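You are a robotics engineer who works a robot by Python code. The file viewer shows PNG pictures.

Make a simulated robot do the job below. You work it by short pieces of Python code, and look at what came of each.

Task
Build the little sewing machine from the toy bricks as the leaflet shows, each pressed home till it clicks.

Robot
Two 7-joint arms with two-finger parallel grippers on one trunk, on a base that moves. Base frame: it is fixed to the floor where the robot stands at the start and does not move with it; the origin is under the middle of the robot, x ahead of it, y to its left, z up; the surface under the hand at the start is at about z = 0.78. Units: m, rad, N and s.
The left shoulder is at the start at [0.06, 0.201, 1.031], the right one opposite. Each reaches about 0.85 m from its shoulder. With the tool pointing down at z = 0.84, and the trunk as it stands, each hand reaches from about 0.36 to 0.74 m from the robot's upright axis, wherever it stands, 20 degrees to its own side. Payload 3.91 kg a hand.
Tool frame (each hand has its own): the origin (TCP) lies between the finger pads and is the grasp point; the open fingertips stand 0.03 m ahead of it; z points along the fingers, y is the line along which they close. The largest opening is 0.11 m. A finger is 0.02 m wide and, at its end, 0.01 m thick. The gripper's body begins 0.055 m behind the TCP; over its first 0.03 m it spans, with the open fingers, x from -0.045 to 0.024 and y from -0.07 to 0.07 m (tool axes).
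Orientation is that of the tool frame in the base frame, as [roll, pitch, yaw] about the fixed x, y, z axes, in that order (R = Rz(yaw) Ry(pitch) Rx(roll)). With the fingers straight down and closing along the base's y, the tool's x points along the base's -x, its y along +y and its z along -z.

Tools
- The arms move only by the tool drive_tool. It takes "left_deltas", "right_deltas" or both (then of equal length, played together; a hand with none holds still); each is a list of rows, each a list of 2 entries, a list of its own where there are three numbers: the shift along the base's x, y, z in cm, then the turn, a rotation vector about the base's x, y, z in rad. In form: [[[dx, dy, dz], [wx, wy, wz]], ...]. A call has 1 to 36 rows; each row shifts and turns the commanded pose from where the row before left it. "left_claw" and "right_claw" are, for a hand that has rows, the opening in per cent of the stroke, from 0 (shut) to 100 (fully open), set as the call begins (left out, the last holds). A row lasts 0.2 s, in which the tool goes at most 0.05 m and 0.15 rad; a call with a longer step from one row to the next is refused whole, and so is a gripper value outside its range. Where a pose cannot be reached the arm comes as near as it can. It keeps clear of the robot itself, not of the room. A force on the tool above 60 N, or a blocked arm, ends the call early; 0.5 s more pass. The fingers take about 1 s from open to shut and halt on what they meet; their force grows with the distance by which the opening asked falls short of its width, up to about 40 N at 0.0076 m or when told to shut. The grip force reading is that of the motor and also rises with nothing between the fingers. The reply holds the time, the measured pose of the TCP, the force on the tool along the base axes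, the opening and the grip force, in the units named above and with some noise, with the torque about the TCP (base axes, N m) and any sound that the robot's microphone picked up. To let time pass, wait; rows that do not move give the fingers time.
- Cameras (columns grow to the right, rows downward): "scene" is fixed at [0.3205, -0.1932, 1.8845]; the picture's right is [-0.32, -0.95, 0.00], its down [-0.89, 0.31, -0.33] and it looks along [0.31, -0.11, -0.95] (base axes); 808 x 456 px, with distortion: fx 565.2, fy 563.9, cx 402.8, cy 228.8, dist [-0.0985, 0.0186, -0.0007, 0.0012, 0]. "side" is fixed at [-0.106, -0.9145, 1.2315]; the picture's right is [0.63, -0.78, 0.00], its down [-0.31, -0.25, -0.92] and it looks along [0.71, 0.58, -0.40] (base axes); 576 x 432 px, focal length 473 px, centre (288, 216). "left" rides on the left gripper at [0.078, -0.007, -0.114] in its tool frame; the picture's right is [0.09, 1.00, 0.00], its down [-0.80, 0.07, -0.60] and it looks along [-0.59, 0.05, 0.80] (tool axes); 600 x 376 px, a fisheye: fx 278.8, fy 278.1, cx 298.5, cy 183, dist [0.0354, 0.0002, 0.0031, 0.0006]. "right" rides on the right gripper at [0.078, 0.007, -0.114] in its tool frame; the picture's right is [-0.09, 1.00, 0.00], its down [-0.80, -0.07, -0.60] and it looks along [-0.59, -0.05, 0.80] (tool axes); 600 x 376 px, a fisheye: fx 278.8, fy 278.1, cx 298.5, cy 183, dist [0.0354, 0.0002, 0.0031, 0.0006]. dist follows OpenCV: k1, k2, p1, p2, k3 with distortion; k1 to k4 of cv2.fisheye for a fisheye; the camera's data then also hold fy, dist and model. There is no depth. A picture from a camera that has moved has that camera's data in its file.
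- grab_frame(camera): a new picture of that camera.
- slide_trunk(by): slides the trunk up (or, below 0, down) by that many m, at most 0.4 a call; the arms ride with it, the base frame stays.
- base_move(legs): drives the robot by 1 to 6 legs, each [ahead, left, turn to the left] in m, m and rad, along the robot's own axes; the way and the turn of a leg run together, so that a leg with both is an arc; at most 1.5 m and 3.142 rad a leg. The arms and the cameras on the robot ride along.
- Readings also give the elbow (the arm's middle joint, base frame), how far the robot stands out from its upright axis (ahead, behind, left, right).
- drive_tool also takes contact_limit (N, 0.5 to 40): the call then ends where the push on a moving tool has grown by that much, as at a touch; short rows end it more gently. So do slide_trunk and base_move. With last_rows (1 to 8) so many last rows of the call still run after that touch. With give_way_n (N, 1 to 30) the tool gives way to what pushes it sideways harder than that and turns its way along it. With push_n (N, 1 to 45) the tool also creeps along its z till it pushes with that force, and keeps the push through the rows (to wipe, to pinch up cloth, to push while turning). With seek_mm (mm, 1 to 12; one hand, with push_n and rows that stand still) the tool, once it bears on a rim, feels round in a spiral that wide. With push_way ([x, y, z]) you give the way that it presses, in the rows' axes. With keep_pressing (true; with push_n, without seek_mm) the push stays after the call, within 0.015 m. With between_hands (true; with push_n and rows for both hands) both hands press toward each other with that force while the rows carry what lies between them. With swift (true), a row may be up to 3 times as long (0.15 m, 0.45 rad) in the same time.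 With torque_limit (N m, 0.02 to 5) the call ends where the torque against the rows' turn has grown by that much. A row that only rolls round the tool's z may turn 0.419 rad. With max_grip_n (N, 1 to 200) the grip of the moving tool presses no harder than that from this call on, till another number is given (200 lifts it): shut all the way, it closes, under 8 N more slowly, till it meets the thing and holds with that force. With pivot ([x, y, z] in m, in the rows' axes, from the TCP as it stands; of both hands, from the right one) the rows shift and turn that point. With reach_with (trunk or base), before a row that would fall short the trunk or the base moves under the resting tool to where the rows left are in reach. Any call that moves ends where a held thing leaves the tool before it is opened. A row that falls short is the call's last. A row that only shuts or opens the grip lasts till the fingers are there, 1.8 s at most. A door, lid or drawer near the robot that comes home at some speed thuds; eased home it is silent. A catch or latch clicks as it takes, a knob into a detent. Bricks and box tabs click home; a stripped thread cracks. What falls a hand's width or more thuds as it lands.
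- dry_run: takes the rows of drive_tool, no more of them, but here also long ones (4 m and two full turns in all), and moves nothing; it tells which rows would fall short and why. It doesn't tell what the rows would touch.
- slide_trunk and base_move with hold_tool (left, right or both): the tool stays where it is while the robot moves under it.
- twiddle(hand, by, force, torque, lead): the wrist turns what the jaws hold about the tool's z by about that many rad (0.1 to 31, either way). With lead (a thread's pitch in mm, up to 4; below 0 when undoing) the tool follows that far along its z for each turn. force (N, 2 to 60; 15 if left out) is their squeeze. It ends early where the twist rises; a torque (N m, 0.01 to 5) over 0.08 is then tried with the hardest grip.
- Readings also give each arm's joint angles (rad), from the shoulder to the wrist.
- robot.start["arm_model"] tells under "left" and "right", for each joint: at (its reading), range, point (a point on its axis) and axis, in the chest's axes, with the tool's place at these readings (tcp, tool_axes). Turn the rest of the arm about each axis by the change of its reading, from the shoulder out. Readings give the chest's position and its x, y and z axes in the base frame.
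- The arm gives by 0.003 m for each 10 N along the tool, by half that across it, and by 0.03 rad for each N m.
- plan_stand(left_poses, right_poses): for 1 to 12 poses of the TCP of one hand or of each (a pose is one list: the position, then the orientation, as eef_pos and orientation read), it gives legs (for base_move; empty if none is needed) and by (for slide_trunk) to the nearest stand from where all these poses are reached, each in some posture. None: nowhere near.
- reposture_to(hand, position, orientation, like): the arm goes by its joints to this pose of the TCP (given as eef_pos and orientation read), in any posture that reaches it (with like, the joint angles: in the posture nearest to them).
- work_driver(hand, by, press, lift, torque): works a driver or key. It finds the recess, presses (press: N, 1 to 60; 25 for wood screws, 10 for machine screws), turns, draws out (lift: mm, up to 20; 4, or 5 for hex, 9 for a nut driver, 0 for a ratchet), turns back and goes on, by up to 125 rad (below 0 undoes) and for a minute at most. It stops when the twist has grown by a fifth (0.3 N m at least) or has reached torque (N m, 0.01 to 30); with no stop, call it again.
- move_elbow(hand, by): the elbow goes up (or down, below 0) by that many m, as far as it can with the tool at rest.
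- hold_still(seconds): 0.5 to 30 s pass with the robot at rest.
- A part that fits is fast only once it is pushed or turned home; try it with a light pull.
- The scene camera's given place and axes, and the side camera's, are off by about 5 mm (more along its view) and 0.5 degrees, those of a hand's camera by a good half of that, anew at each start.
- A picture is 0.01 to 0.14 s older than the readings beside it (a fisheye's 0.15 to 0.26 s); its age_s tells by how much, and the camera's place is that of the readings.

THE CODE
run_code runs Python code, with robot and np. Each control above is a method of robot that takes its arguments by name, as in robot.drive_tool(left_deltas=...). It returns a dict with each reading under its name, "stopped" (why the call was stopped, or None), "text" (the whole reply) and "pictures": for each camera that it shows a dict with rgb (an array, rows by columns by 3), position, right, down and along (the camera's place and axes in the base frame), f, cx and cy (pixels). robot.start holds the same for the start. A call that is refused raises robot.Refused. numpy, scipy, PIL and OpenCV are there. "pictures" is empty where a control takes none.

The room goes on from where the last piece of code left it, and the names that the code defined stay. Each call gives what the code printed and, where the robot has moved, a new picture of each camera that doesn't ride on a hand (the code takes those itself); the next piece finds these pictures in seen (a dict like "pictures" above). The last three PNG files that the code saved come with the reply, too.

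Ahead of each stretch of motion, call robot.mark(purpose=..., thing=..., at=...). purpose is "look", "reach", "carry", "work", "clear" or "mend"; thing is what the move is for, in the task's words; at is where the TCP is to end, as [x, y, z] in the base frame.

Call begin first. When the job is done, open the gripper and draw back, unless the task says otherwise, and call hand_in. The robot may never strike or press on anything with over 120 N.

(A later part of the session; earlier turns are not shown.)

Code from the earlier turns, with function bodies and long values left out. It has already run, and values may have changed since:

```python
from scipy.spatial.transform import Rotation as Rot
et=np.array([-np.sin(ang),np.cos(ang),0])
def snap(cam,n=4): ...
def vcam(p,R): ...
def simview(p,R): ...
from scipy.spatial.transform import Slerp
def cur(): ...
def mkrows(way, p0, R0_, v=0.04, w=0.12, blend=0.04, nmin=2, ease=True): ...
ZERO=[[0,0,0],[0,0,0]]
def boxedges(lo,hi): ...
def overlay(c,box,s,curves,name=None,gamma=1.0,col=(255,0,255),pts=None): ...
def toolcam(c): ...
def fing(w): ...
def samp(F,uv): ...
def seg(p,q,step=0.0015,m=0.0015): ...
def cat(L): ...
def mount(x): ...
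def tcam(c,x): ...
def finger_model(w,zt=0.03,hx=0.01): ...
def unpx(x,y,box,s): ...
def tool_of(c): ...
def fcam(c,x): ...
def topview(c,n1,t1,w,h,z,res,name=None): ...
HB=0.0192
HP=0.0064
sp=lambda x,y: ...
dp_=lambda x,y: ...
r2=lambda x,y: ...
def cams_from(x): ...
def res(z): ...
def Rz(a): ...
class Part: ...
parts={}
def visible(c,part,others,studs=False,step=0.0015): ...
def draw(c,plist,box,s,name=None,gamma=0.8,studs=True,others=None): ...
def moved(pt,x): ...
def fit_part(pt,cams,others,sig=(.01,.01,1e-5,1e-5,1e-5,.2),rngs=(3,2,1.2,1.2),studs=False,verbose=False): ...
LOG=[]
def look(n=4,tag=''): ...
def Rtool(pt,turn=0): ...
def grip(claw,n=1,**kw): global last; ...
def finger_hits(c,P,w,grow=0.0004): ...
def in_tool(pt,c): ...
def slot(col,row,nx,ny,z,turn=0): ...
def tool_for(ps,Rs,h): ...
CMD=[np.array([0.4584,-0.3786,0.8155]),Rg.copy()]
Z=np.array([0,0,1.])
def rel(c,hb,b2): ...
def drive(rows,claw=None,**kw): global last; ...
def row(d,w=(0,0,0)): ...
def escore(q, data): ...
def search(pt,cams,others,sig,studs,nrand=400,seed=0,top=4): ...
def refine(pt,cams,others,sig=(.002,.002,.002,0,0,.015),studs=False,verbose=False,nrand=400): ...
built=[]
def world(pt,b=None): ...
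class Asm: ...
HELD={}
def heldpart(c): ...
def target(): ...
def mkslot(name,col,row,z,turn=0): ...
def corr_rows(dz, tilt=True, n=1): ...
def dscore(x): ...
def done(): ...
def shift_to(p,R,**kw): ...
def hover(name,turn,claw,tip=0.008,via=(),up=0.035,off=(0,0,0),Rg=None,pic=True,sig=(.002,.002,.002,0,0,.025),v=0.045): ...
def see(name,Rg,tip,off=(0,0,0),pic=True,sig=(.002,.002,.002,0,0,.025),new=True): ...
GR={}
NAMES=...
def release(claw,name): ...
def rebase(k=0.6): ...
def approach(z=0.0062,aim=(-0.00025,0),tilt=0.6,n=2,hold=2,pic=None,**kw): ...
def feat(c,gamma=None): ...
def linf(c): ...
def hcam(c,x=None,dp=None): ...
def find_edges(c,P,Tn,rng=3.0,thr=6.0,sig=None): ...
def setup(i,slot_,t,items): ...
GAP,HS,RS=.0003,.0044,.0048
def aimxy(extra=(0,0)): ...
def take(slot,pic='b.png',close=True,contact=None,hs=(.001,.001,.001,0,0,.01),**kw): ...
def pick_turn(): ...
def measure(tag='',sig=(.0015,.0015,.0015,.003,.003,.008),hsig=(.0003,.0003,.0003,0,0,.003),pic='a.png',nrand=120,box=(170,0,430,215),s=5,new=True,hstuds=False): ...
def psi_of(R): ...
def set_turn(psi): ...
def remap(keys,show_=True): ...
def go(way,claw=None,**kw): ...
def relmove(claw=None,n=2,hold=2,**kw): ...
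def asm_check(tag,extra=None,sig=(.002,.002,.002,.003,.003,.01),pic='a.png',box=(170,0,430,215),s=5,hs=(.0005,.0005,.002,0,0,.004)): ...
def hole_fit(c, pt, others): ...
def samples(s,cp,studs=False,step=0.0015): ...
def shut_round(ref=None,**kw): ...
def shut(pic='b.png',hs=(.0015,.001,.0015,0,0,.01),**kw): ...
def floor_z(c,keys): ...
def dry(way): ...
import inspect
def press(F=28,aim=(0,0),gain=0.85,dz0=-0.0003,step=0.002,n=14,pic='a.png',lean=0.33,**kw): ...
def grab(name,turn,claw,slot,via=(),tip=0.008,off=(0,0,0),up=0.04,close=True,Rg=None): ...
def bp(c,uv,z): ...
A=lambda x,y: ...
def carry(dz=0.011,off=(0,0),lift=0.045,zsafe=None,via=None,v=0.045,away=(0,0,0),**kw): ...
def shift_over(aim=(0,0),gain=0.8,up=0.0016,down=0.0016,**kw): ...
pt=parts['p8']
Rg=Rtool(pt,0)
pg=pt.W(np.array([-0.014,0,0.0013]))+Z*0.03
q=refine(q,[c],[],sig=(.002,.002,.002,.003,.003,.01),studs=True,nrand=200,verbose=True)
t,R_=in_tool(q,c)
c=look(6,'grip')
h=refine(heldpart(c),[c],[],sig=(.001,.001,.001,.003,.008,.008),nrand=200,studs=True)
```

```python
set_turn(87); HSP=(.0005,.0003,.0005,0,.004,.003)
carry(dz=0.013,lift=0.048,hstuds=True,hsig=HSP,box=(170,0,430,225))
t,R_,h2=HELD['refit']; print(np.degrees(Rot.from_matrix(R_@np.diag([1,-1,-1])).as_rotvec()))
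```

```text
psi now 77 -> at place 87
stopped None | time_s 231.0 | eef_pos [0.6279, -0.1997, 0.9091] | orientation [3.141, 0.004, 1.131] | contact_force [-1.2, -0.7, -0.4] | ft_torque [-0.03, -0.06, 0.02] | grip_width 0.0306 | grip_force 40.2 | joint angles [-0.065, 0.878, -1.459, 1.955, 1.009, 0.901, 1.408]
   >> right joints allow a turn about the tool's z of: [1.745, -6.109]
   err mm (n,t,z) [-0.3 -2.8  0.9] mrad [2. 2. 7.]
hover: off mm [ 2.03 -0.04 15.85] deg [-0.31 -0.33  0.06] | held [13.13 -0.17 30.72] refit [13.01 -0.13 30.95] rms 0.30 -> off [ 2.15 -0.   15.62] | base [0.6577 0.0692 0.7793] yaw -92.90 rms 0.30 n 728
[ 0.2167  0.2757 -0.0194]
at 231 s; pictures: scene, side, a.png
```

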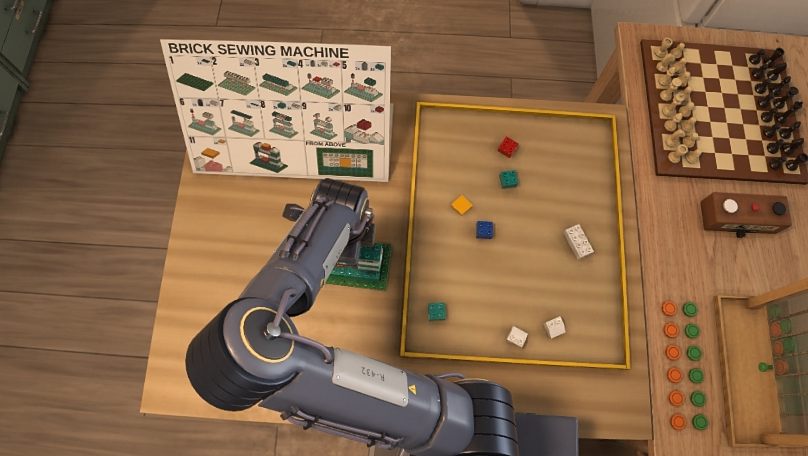

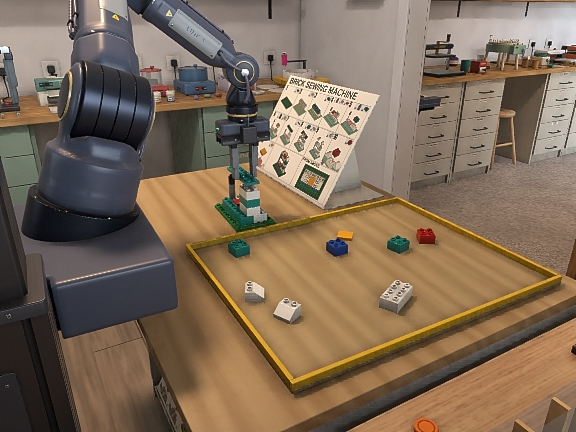

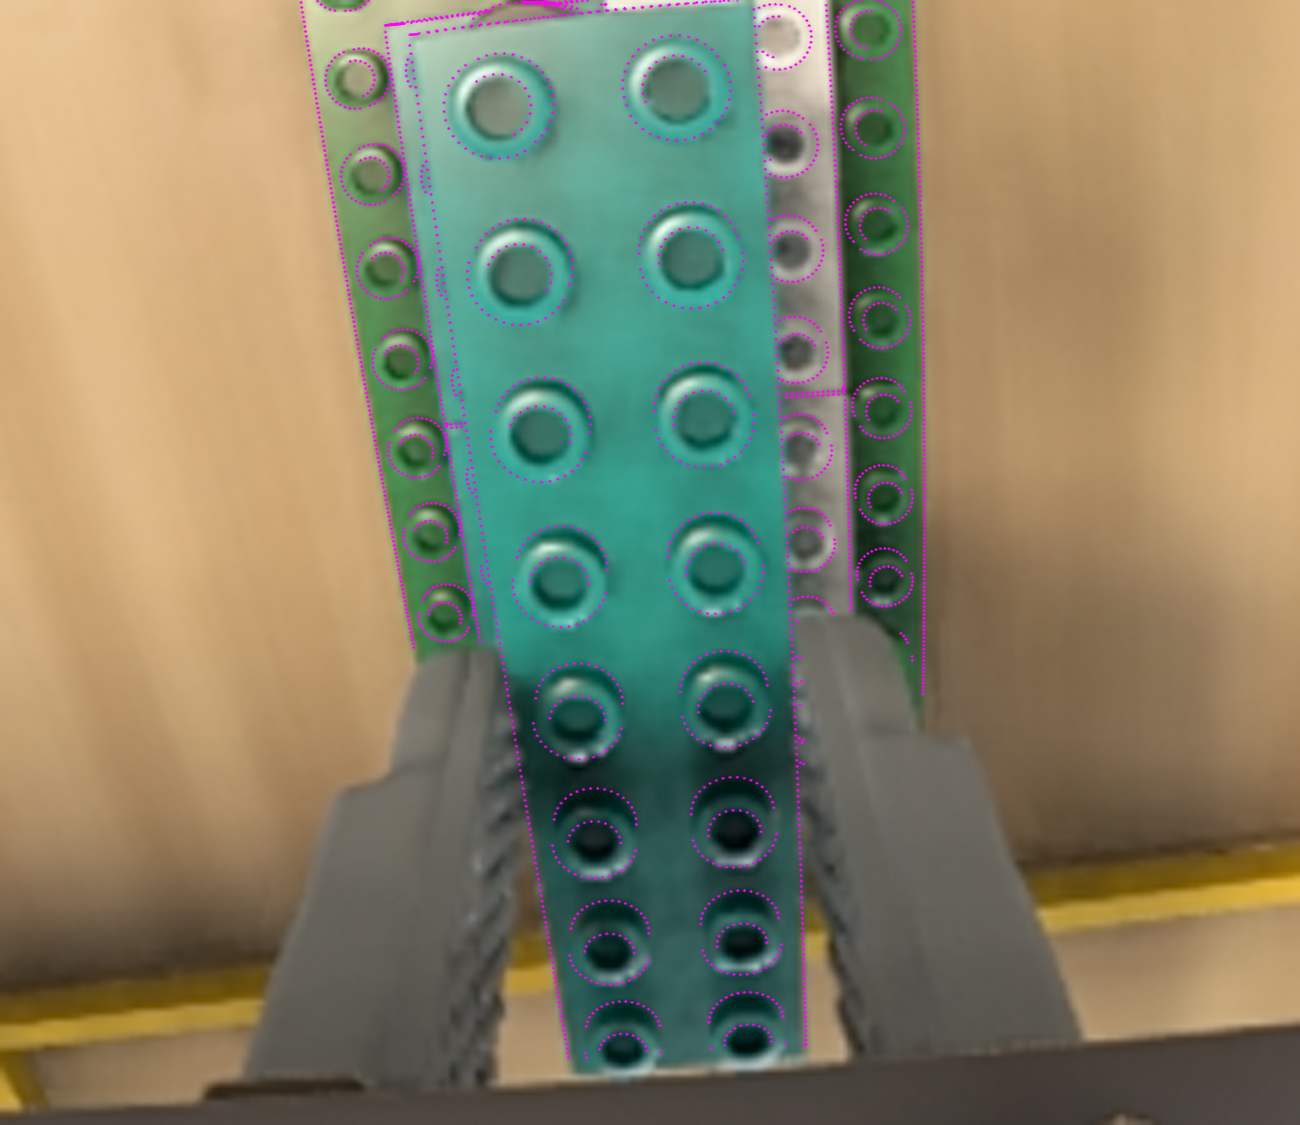

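```python
def level(): b=parts['base']; b.R=Rz(b.yaw)
def sens():
    b=parts['base']; p0,R0=b.p.copy(),b.R.copy()
    for st in [0.0,0.003,0.02]:
        b.p=p0.copy(); b.R=Rz(np.arctan2(R0[1,0],R0[0,0]))
        measure('tilt sig %.3f'%st,sig=(.0015,.0015,.0015,st,st,.005),new=False,hsig=None,pic=None,nrand=150); print('     base tilt mrad',(b.R[:2,2]*1000).round(1))
    b.p=p0; b.R=R0
print(parts['base'].R[:2,2]*1000); sens()
```

```text
[-5.3487 -4.9392]
tilt sig 0.000: off mm [ 2.6  -0.28 15.8 ] deg [-0.16  0.06  0.07] | held [13.13 -0.17 30.72]  | base [0.6576 0.0691 0.7793] yaw -92.91 rms 0.31 n 711
     base tilt mrad [-0. -0.]
tilt sig 0.003: off mm [ 2.05 -0.03 15.85] deg [-0.32 -0.32  0.06] | held [13.13 -0.17 30.72]  | base [0.6577 0.0692 0.7793] yaw -92.90 rms 0.30 n 727
     base tilt mrad [-5.4 -4.7]
tilt sig 0.020: off mm [ 2.05 -0.04 15.85] deg [-0.32 -0.31  0.06] | held [13.13 -0.17 30.72]  | base [0.6577 0.0692 0.7793] yaw -92.90 rms 0.31 n 727
     base tilt mrad [-5.3 -4.7]
at 231 s; pictures: none, as the robot has not moved
```

```python
measure('again',new=False,hsig=HSP,hstuds=True,pic=None); HELD['e'][:2]*=0.8
approach(z=0.008,aim=(0,0),hstuds=True,hsig=HSP,tilt=0.5); sens()
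```

```text
again: off mm [ 2.05 -0.04 15.85] deg [-0.31 -0.32  0.06] | held [13.13 -0.17 30.72] refit [13.01 -0.13 30.95] rms 0.30 -> off [ 2.16 -0.   15.62] | base [0.6577 0.0692 0.7793] yaw -92.90 rms 0.30 n 727
stopped None | time_s 231.8 | eef_pos [0.6282, -0.1972, 0.9016] | orientation [3.134, 0.004, 1.127] | contact_force [0.1, 0.0, 0.6] | ft_torque [-0.01, 0.01, 0.02] | grip_width 0.0306 | grip_force 40.0 | joint angles [-0.051, 0.89, -1.433, 1.955, 1.031, 0.876, 1.401]
   >> right joints allow a turn about the tool's z of: [1.745, -6.109]
   moved mm [-0.7  2.4 -7.5]
near: off mm [1.26 0.14 7.81] deg [ 0.32 -0.07  0.04] | held [13.13 -0.17 30.72] refit [12.98 -0.14 31.01] rms 0.29 -> off [1.41 0.18 7.52] | base [0.6566 0.0704 0.7798] yaw -93.10 rms 0.30 n 752
tilt sig 0.000: off mm [1.43 0.25 7.8 ] deg [0.25 0.06 0.04] | held [13.13 -0.17 30.72]  | base [0.6566 0.0703 0.7798] yaw -93.10 rms 0.31 n 739
     base tilt mrad [ 0. -0.]
tilt sig 0.003: off mm [1.25 0.14 7.82] deg [ 0.32 -0.07  0.03] | held [13.13 -0.17 30.72]  | base [0.6566 0.0704 0.7798] yaw -93.10 rms 0.31 n 751
     base tilt mrad [ 0.2 -2.6]
tilt sig 0.020: off mm [1.18 0.18 7.84] deg [ 0.3  -0.13  0.03] | held [13.13 -0.17 30.72]  | base [0.6566 0.0704 0.7798] yaw -93.09 rms 0.32 n 745
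     base tilt mrad [-0.6 -3.3]
at 232 s; pictures: scene, side
```

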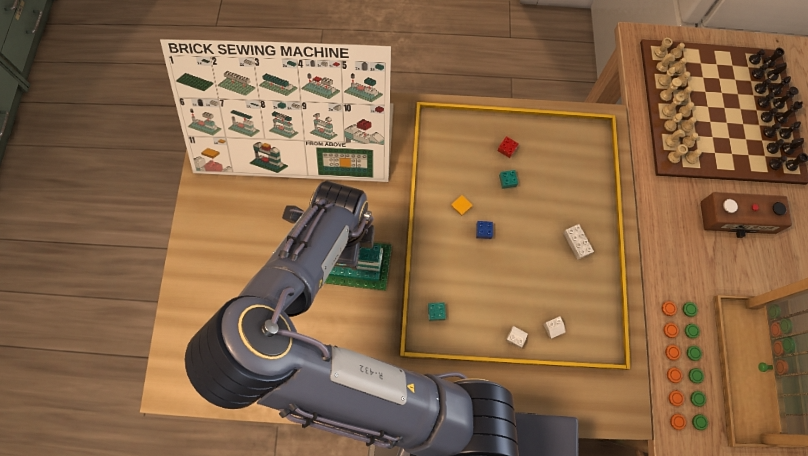

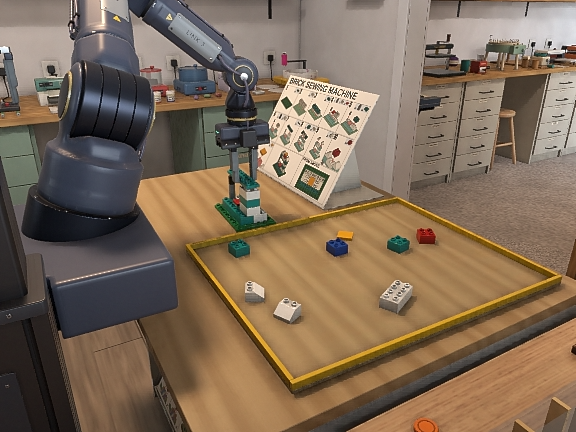

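```python
HELD['e'][:2]=np.array([0.00105,0.0001])
approach(z=0.0052,aim=(0,0),hstuds=True,hsig=HSP,tilt=0.0,n=1); sens()
```

```text
stopped None | time_s 232.5 | eef_pos [0.6278, -0.1958, 0.8984] | orientation [3.134, 0.004, 1.127] | contact_force [1.0, -0.2, 0.1] | ft_torque [0.04, 0.01, 0.02] | grip_width 0.0306 | grip_force 39.7 | joint angles [-0.045, 0.895, -1.422, 1.953, 1.037, 0.871, 1.4]
   >> right joints allow a turn about the tool's z of: [1.745, -6.109]
   moved mm [-0.9  1.1 -3.2]
near: off mm [ 0.   -0.38  4.63] deg [ 0.34 -0.23  0.14] | held [13.13 -0.17 30.72] refit [12.9  -0.16 31.15] rms 0.29 -> off [ 0.23 -0.37  4.21] | base [0.6562 0.0705 0.7798] yaw -93.20 rms 0.34 n 751
tilt sig 0.000: off mm [ 0.36 -0.26  4.62] deg [0.25 0.06 0.14] | held [13.13 -0.17 30.72]  | base [0.6562 0.0704 0.7798] yaw -93.20 rms 0.39 n 746
     base tilt mrad [ 0. -0.]
tilt sig 0.003: off mm [ 0.01 -0.38  4.63] deg [ 0.34 -0.23  0.14] | held [13.13 -0.17 30.72]  | base [0.6562 0.0705 0.7798] yaw -93.20 rms 0.34 n 751
     base tilt mrad [-0.7 -5.2]
tilt sig 0.020: off mm [-0.02 -0.39  4.63] deg [ 0.34 -0.25  0.14] | held [13.13 -0.17 30.72]  | base [0.6562 0.0705 0.7798] yaw -93.20 rms 0.34 n 750
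     base tilt mrad [-0.9 -5.6]
at 233 s; pictures: scene, side
```

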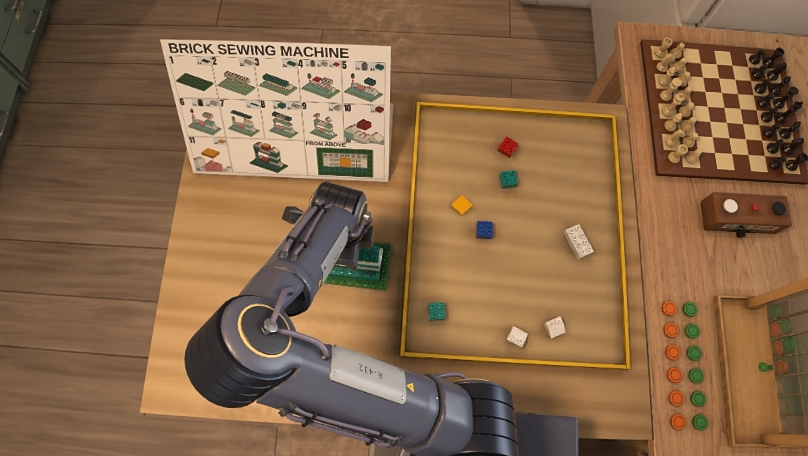

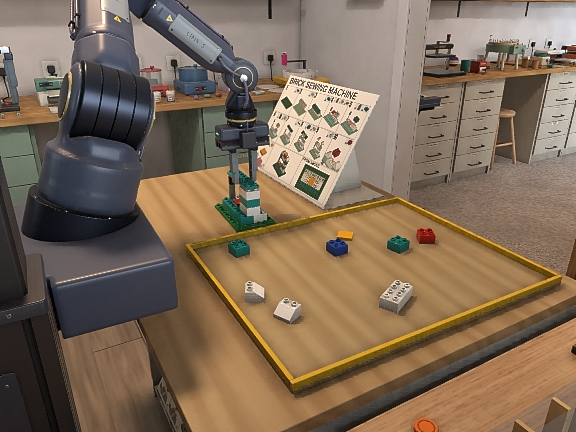

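```python
HELD['w'][2]*=0.7
press(F=29,gain=0.4,dz0=0.0,hstuds=True,hsig=(.0008,.0003,.001,0,.01,.003),box=(170,0,430,225))
t,R_,h2=HELD['refit']; b=parts['base']; print(np.degrees(Rot.from_matrix(R_@np.diag([1,-1,-1])).as_rotvec()))
for x in (-0.056,0.056): print('end z',((h2.W(np.array([x,0,0]))-b.p)@b.R*1000).round(2), 'slot z',HELD['slot'].p[2]*1000)
```

```text
commanded [0.01 0.15]
stopped stopped in row 11 (right hand): the force on the tool changed by as much as was asked; the commanded pose now lies on the row's line, as far along as the tool got | time_s 235.3 | eef_pos [0.6312, -0.1957, 0.8942] | orientation [3.137, -0.001, 1.12] | contact_force [0.7, 1.2, 2.4] | ft_torque [0.08, 0.04, -0.04] | grip_width 0.0306 | grip_force 39.8 | joint angles [-0.026, 0.895, -1.401, 1.946, 1.049, 0.864, 1.401]
   >> right joints allow a turn about the tool's z of: [1.745, -6.109]
   >> heard: click
   >> stopped in row 11 (right hand): the force on the tool changed by as much as was asked; the commanded pose now lies on the row's line, as far along as the tool got
   moved mm [ 3.1  1.4 -4.2]
pressed: off mm [-0.11  0.61  0.15] deg [ 0.05  0.16 -0.1 ] | held [13.13 -0.17 30.72] refit [12.86 -0.22 30.95] rms 0.29 -> off [ 0.15  0.57 -0.08] | base [0.6585 0.0718 0.7801] yaw -93.36 rms 0.30 n 749
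CLICK
[ 0.9088 -0.0595 -0.0195]
end z [56.15  0.42 83.31] slot z 83.2
end z [-55.85   0.71  82.94] slot z 83.2
at 235 s; pictures: scene, side, a.png
```

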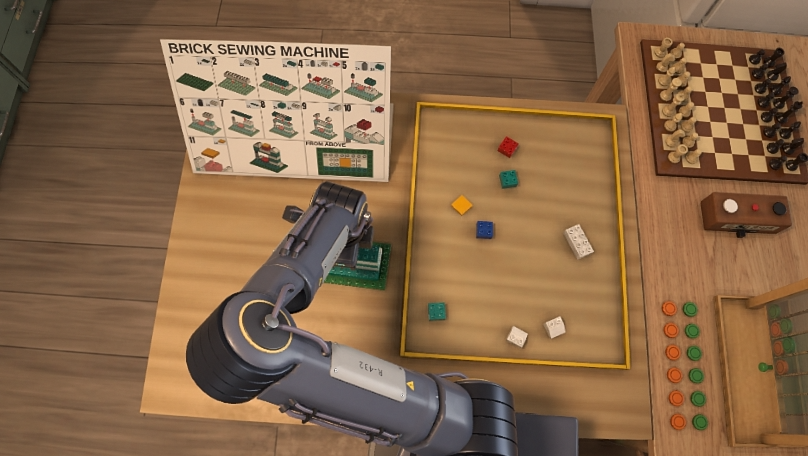

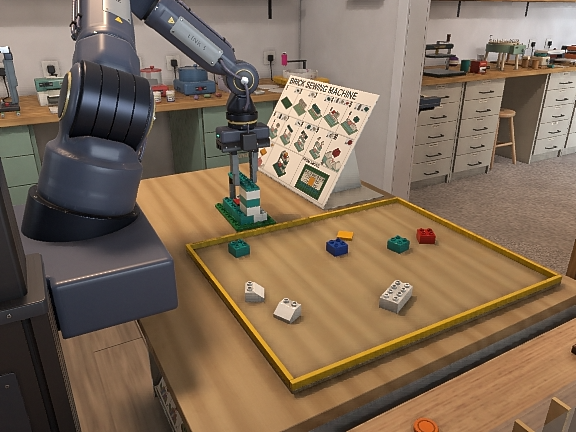

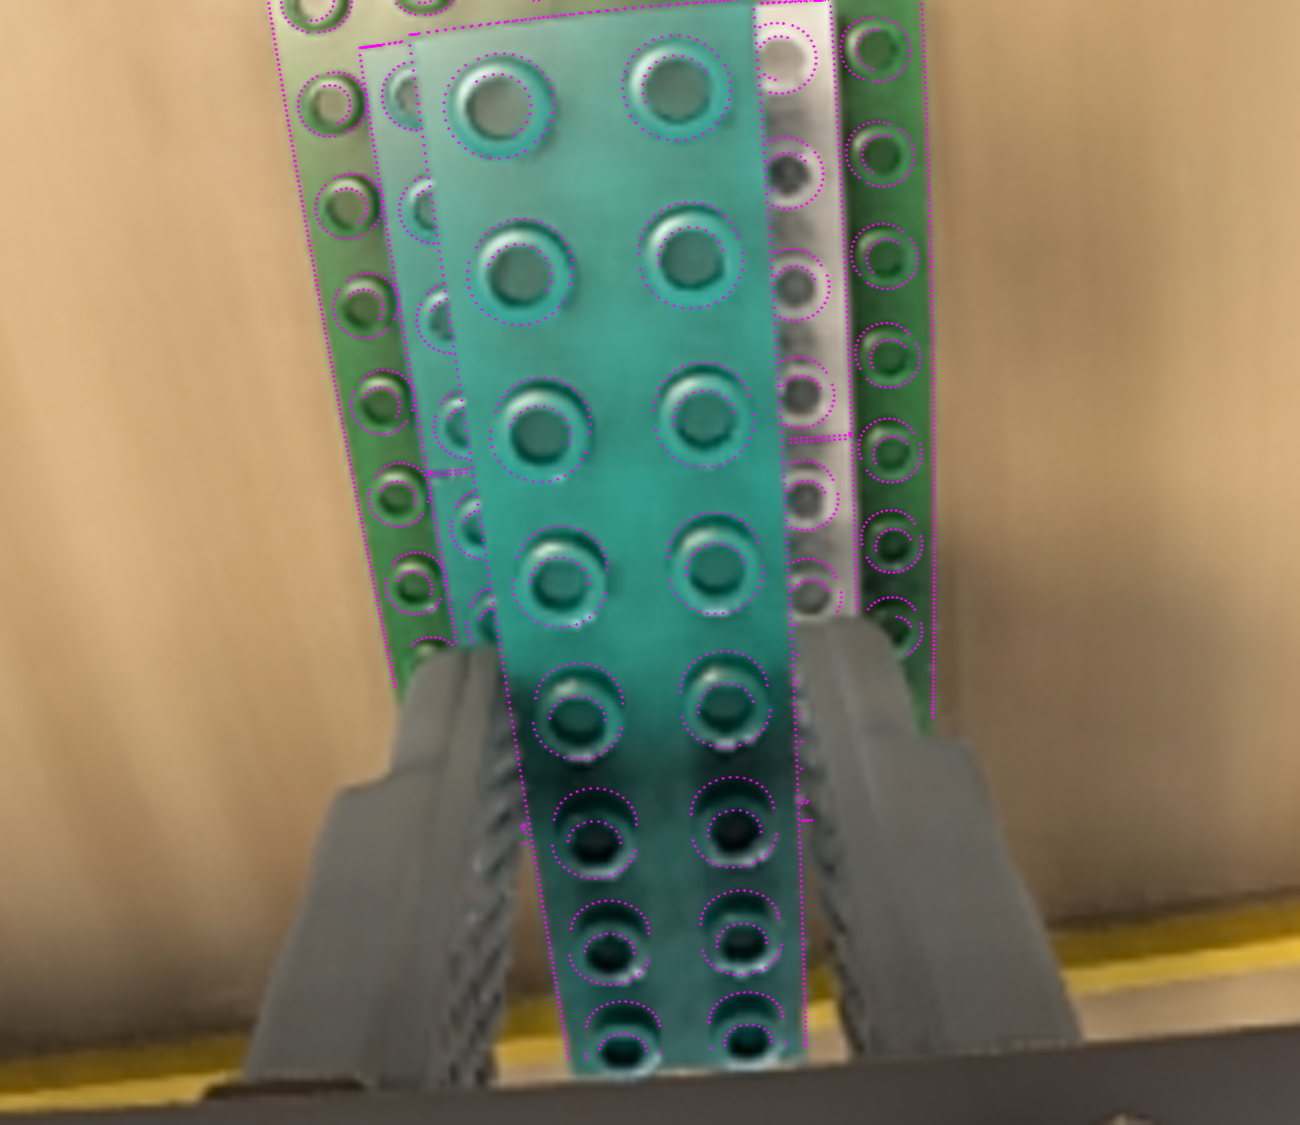

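```python
release(45,'p8'); sl=HELD['slot']; level()
asm_check('p8 free',sl,hs=(.001,.001,.001,.005,.005,.004),pic=None)
done(); rebase(0.5)
grab('t2a',np.pi/2,45,mkslot('t2a',1,2,4*HB+HP),via=[(CMD[0]+Z*0.035,CMD[1]),(CMD[0]+Z*0.035-et*0.08,CMD[1])],up=0.045)
```

```text
stopped None | time_s 236.0 | eef_pos [0.6294, -0.1954, 0.8933] | orientation [3.137, 0.0, 1.118] | contact_force [-0.2, 0.6, -0.5] | ft_torque [-0.03, -0.01, 0.02] | grip_width 0.0497 | grip_force 0.0 | joint angles [-0.026, 0.897, -1.4, 1.95, 1.051, 0.86, 1.401]
   >> right joints allow a turn about the tool's z of: [1.745, -6.109]
   moved mm [-1.8 -0.4 -0.9]
p8 free: base [0.6575 0.0714 0.7803] yaw -93.55 rms 0.30 n 879 | part off [ 0.39  0.62 -0.24] rms 0.29 in tool [12.9  0.6 30. ]
pick psi 97
stopped None | time_s 238.5 | eef_pos [0.4806, -0.3151, 0.8232] | orientation [3.14, 0.001, 1.301] | contact_force [-0.5, -0.6, -0.2] | ft_torque [0.01, 0.03, -0.03] | grip_width 0.0497 | grip_force 0.1 | joint angles [0.565, 0.675, -0.937, 2.44, 1.833, 0.447, -0.052]
   >> right joints allow a turn about the tool's z of: [4.189, -3.142]
   err mm (n,t,z) [-2.7  1.  -0.8] mrad [-1. -1.  0.]
stopped None | time_s 239.6 | eef_pos [0.4817, -0.3147, 0.8241] | orientation [-3.141, 0.001, 1.303] | contact_force [0.0, -0.1, 2.3] | ft_torque [-0.04, 0.0, -0.02] | grip_width 0.0303 | grip_force 40.1 | joint angles [0.564, 0.67, -0.935, 2.436, 1.817, 0.44, -0.035]
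   >> right joints allow a turn about the tool's z of: [4.189, -3.142]
   moved mm [0.9 0.8 0.9]
held [-0.12 -0.05 37.52] rms 0.27 218 bottom z 0.7866 | edges only [-0.05 -0.02 37.42]
at 240 s; pictures: scene, side, b.png
```

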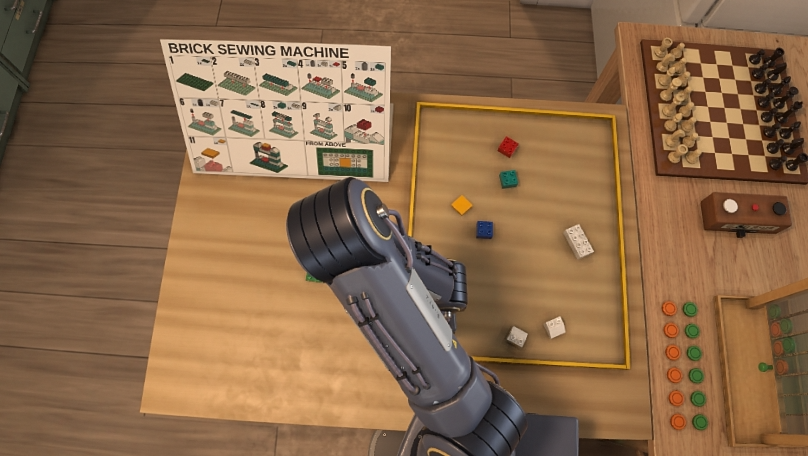

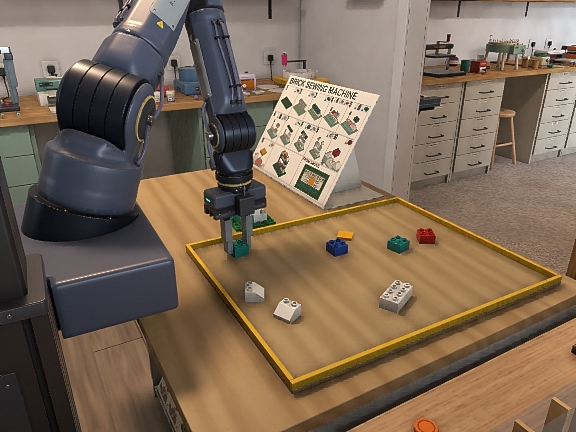

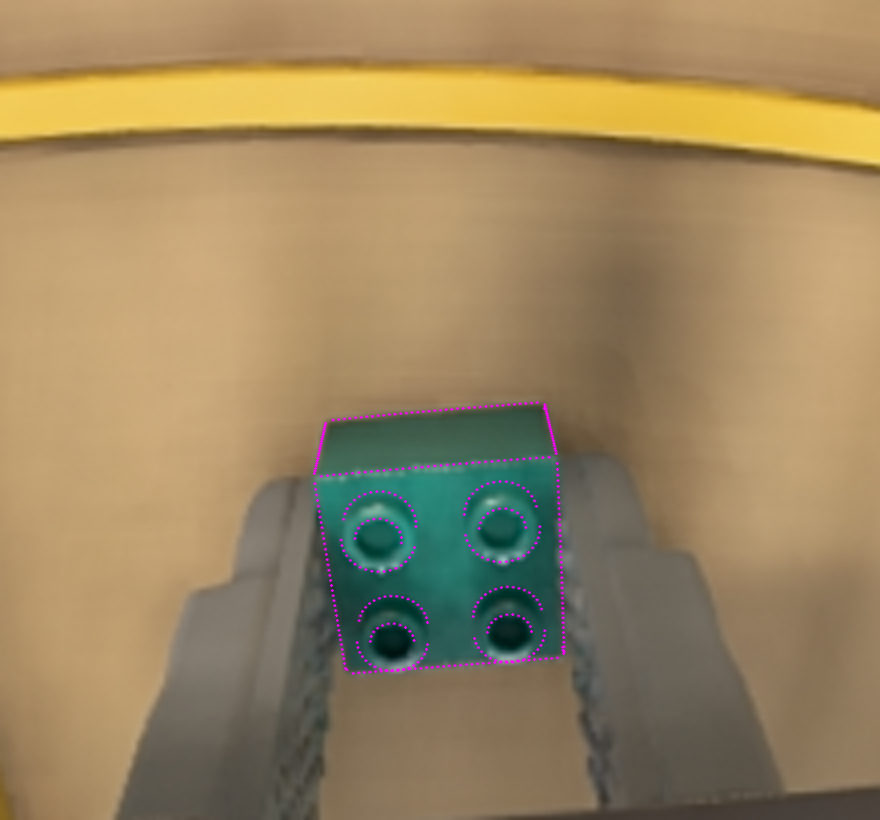

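```python
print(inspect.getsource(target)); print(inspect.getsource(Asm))
def carry2(dz=0.013,off=(0,0),clear=0.022,lift=0.04,**kw):
    ps,Rs=target(); b=parts['base']; level(); ps,Rs=target()
    pp,Rp=tool_for(ps,Rs,(HELD['t'],HELD['R'])); ph=pp+b.R@np.array([off[0],off[1],0])
    robot.mark(purpose='carry',thing=NAMES[HELD['part'].name],at=pp.tolist())
    ztop=b.p[2]+max(it.p[2]+it.h for it in built)+HS
    top=max(ztop+clear+HELD['t'][2],pp[2]+0.035)
    p1=CMD[0]+Z*lift; L=np.linalg.norm((ph-p1)[:2]); u=(ph-p1)*[1,1,0]/L
    # first point of the straight way that comes within 45 mm of the tower's footprint
    ss=np.linspace(0,L,200); loc=np.array([(p1+u*s-b.p)@b.R for s in ss]); near=(np.abs(loc[:,0])<0.064+0.05)&(np.abs(loc[:,1])<0.016+0.05)
    s=ss[np.argmax(near)]; pm=np.r_[(p1+u*s)[:2],top]
    Rm=Slerp([0,1],Rot.from_matrix([CMD[1],Rp]))(min(1,s/L*1.15)).as_matrix()
    go([(p1,CMD[1]),(pm,Rm),(np.r_[ph[:2],top],Rp),(ph+Z*dz,Rp)],hold=2,v=0.045,w=0.14,blend=0.018); rebase()
    return measure('hover',sig=(.002,.002,.002,.003,.003,.01),nrand=250,**kw)
set_turn(87); carry2(hstuds=True)
```

```text
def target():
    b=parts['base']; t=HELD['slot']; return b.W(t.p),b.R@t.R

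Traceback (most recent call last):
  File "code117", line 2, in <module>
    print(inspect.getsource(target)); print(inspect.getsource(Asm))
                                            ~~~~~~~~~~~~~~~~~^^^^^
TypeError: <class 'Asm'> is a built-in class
at 240 s; pictures: none, as the robot has not moved
```

```python
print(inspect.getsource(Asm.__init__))
def carry2(dz=0.013,off=(0,0),clear=0.022,lift=0.04,**kw):
    b=parts['base']; level(); ps,Rs=target()
    pp,Rp=tool_for(ps,Rs,(HELD['t'],HELD['R'])); ph=pp+b.R@np.array([off[0],off[1],0])
    robot.mark(purpose='carry',thing=NAMES[HELD['part'].name],at=pp.tolist())
    ztop=b.p[2]+max(it.p[2]+it.h for it in built)+HS
    top=max(ztop+clear+HELD['t'][2],pp[2]+0.035)
    p1=CMD[0]+Z*lift; L=np.linalg.norm((ph-p1)[:2]); u=(ph-p1)*[1,1,0]/L
    ss=np.linspace(0,L,200); loc=np.array([(p1+u*s-b.p)@b.R for s in ss]); near=(np.abs(loc[:,0])<0.064+0.05)&(np.abs(loc[:,1])<0.016+0.05)
    s=ss[np.argmax(near)]; pm=np.r_[(p1+u*s)[:2],top]
    Rm=Slerp([0,1],Rot.from_matrix([CMD[1],Rp]))(min(1,s/L*1.15)).as_matrix()
    go([(p1,CMD[1]),(pm,Rm),(np.r_[ph[:2],top],Rp),(ph+Z*dz,Rp)],hold=2,v=0.045,w=0.14,blend=0.018); rebase()
    return measure('hover',sig=(.002,.002,.002,.003,.003,.01),nrand=250,**kw)
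set_turn(87); carry2(hstuds=True)
```

```text
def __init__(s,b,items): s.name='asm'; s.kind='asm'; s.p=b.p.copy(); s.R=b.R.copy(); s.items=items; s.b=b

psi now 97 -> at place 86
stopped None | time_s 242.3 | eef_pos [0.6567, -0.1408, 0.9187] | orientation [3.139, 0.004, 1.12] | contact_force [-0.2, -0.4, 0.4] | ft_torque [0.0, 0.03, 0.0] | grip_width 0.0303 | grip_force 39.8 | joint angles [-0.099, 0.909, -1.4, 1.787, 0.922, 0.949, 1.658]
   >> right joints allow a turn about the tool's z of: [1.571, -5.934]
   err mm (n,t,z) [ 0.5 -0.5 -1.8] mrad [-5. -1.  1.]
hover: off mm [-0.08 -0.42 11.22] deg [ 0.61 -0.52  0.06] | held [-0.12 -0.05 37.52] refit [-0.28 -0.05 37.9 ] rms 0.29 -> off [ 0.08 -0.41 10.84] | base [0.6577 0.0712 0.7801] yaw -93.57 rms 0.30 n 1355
at 242 s; pictures: scene, side, a.png
```

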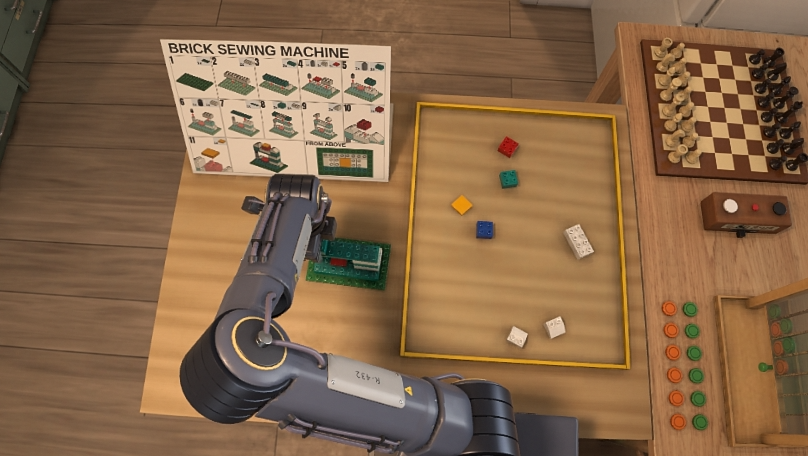

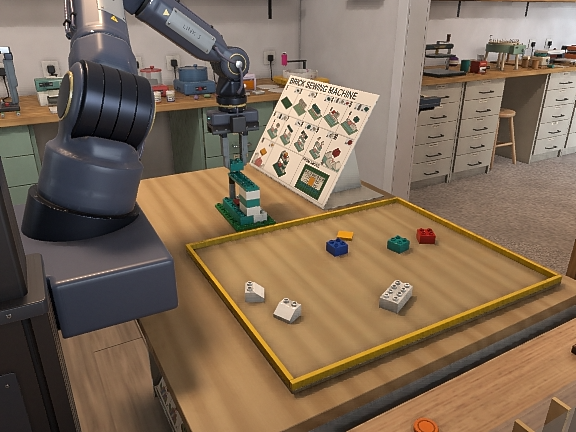

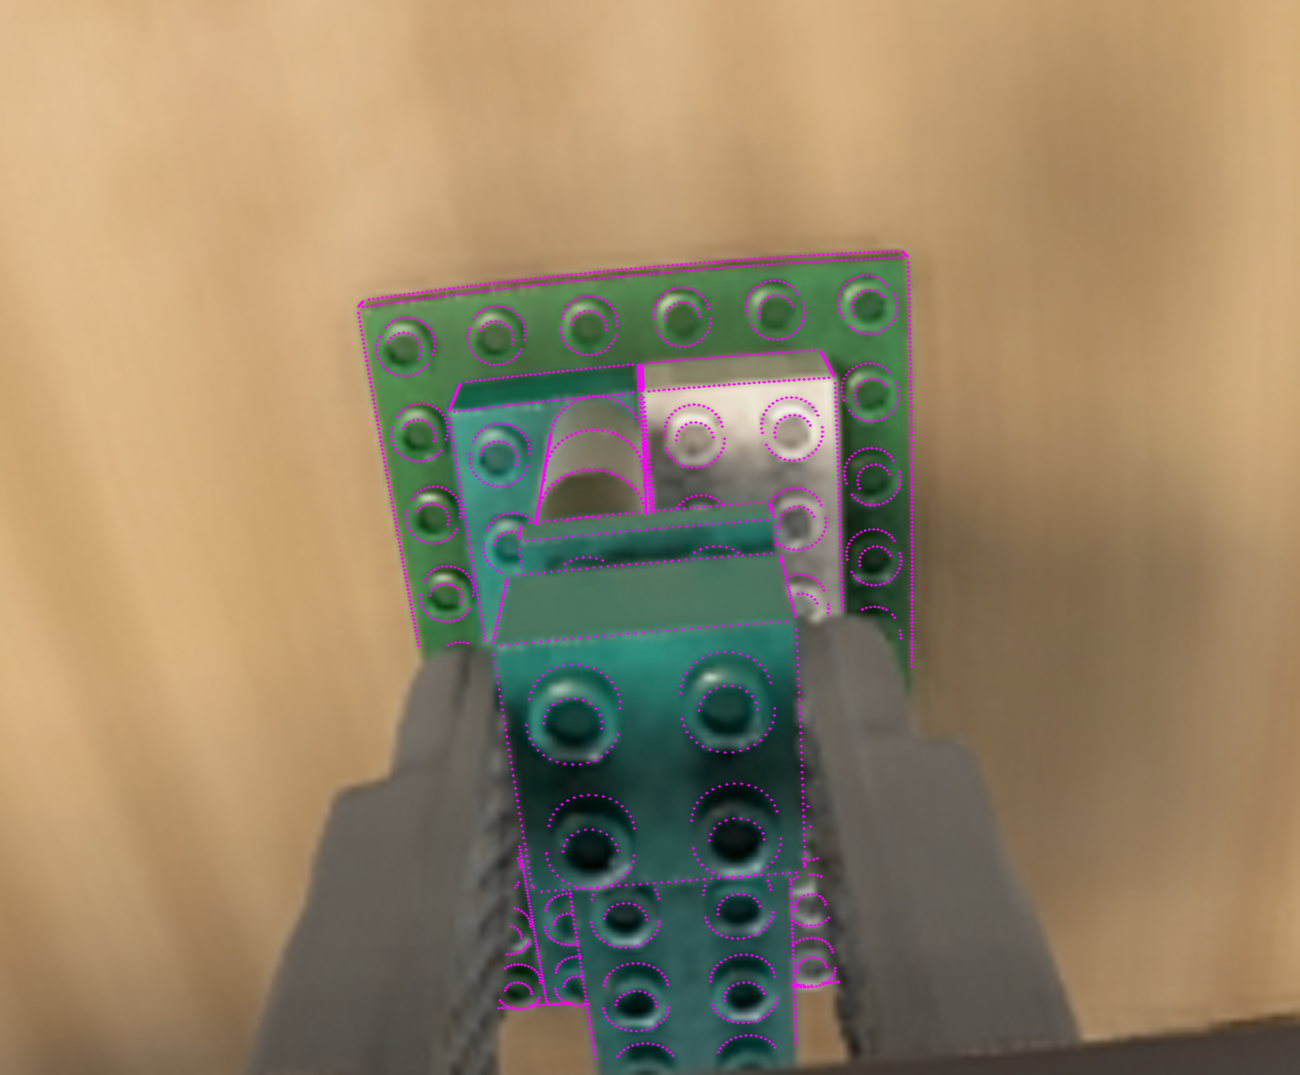

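```python
def local(names,sig=(.0005,.0005,0,0,0,0)):
    c=HELD['c']; b=parts['base']; out=[]
    for it in built:
        if it.name in names:
            w_=world(it); oth=[HELD['h']]+[world(j) for j in built if j is not it]
            r_=refine(w_,[c],oth,sig=sig,studs=True,nrand=60); d=(r_.p-w_.p)@b.R; out.append(d); print('   local',it.name,(d*1000).round(2),'rms %.2f'%r_.rms,r_.N)
    return out
local(['p8'])
HELD['t']=0.5*(HELD['t']+HELD['refit'][0])
measure('again',new=False,hstuds=True,pic=None); HELD['e'][:2]*=0.8
approach(z=0.0072,aim=(0,0),hstuds=True,pic='a.png'); local(['p8'])
```

```text
local p8 [-0.02 -0.   -0.  ] rms 0.28 197
again: off mm [ 0.01 -0.42 11.03] deg [ 0.62 -0.52  0.06] | held [-0.2  -0.05 37.71] refit [-0.29 -0.05 37.91] rms 0.30 -> off [ 0.09 -0.42 10.83] | base [0.6577 0.0712 0.7801] yaw -93.57 rms 0.31 n 1356
stopped None | time_s 243.2 | eef_pos [0.6576, -0.1411, 0.9149] | orientation [-3.135, -0.005, 1.121] | contact_force [0.1, -0.1, -0.7] | ft_torque [-0.03, 0.01, 0.04] | grip_width 0.0303 | grip_force 40.3 | joint angles [-0.082, 0.915, -1.393, 1.785, 0.944, 0.956, 1.635]
   >> right joints allow a turn about the tool's z of: [1.571, -6.109]
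   moved mm [ 0.9  0.1 -3.8]
near: off mm [0.9  0.18 7.76] deg [-0.01 -0.11  0.02] | held [-0.2  -0.05 37.71] refit [-0.31 -0.07 37.97] rms 0.29 -> off [1.02 0.15 7.5 ] | base [0.658  0.0727 0.7795] yaw -93.48 rms 0.35 n 1341
   local p8 [-0.02  0.07  0.  ] rms 0.30 189
at 243 s; pictures: scene, side, a.png
```

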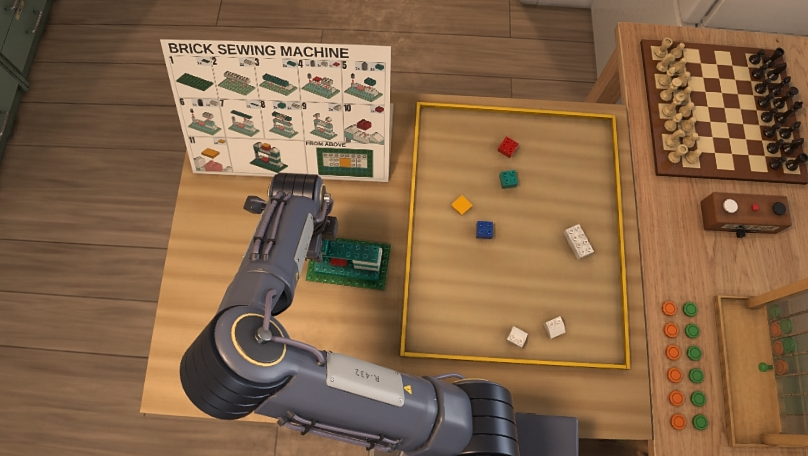

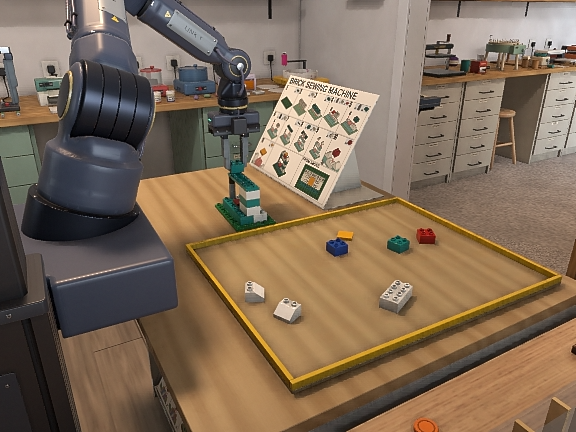

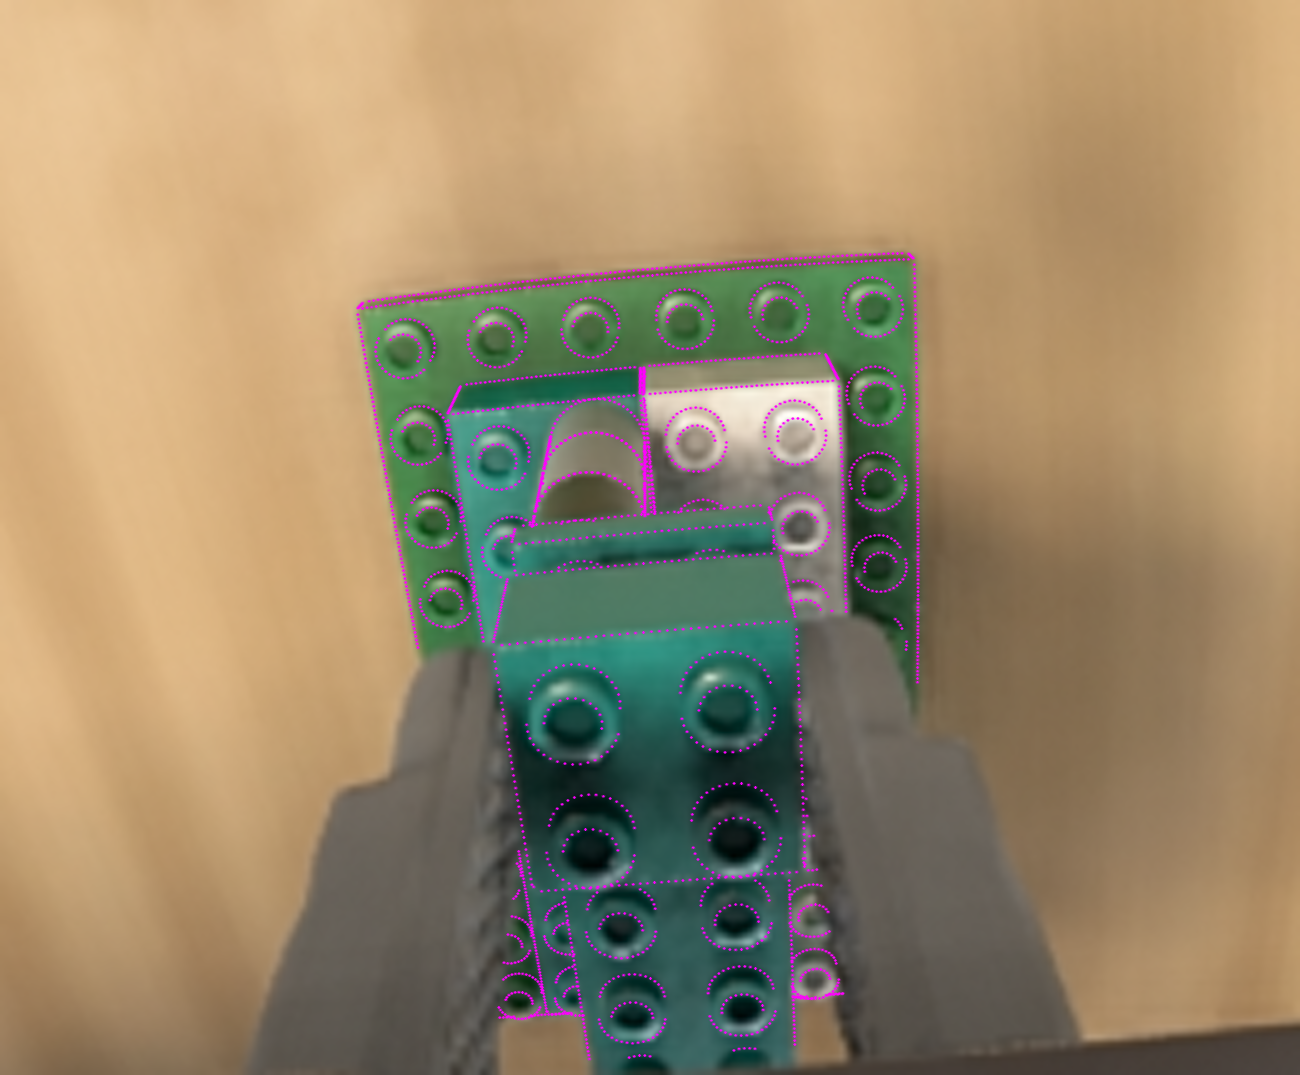

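```python
HELD['e'][:2]*=0.6
approach(z=0.0048,aim=(0,0),hstuds=True,tilt=0,n=1)
```

```text
stopped None | time_s 243.9 | eef_pos [0.658, -0.14, 0.9132] | orientation [-3.135, -0.005, 1.121] | contact_force [0.1, 0.1, -0.4] | ft_torque [0.0, 0.02, 0.0] | grip_width 0.0303 | grip_force 40.3 | joint angles [-0.075, 0.92, -1.384, 1.784, 0.948, 0.951, 1.635]
   >> right joints allow a turn about the tool's z of: [1.571, -6.109]
   moved mm [-0.   1.2 -1.7]
near: off mm [-0.31 -0.41  5.52] deg [ 0.01 -0.19  0.03] | held [-0.2  -0.05 37.71] refit [-0.25 -0.04 37.83] rms 0.30 -> off [-0.26 -0.39  5.4 ] | base [0.6585 0.0727 0.78  ] yaw -93.48 rms 0.31 n 1324
at 244 s; pictures: scene, side
```

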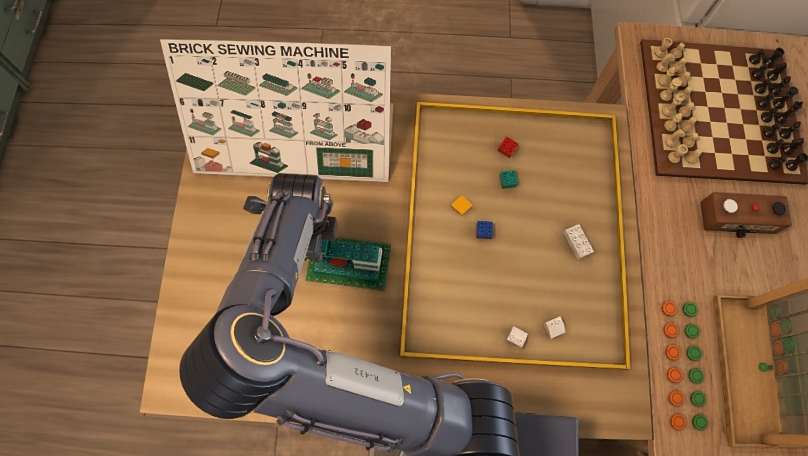

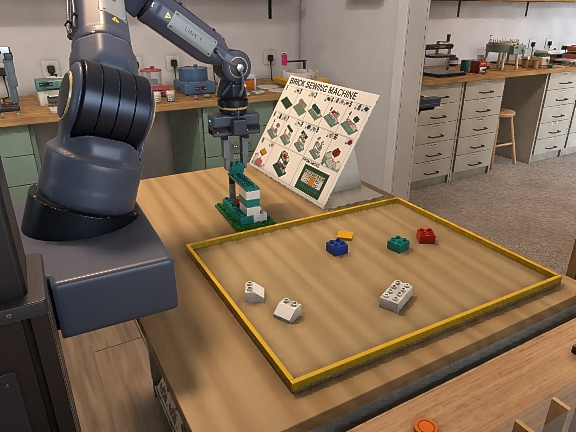

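```python
press(F=27,gain=0.55,hstuds=True); local(['p8'])
```

```text
commanded [0.17 0.22]
stopped stopped in row 12 (right hand): the force on the tool changed by as much as was asked; the commanded pose now lies on the row's line, as far along as the tool got | time_s 246.7 | eef_pos [0.6585, -0.1402, 0.907] | orientation [-3.135, -0.005, 1.121] | contact_force [0.6, 1.2, 3.2] | ft_torque [-0.04, 0.07, 0.01] | grip_width 0.0303 | grip_force 40.1 | joint angles [-0.065, 0.923, -1.368, 1.782, 0.953, 0.941, 1.632]
   >> right joints allow a turn about the tool's z of: [1.571, -6.109]
   >> heard: click
   >> stopped in row 12 (right hand): the force on the tool changed by as much as was asked; the commanded pose now lies on the row's line, as far along as the tool got
   moved mm [ 0.5  0.  -6.2]
pressed: off mm [ 0.15  0.22 -0.14] deg [ 0.02 -0.18 -0.06] | held [-0.2  -0.05 37.71] refit [-0.2  -0.09 37.81] rms 0.33 -> off [ 0.15  0.19 -0.24] | base [0.6585 0.0732 0.7794] yaw -93.40 rms 0.30 n 1267
CLICK
   local p8 [-0.07  0.09  0.  ] rms 0.24 153
at 247 s; pictures: scene, side, a.png
```

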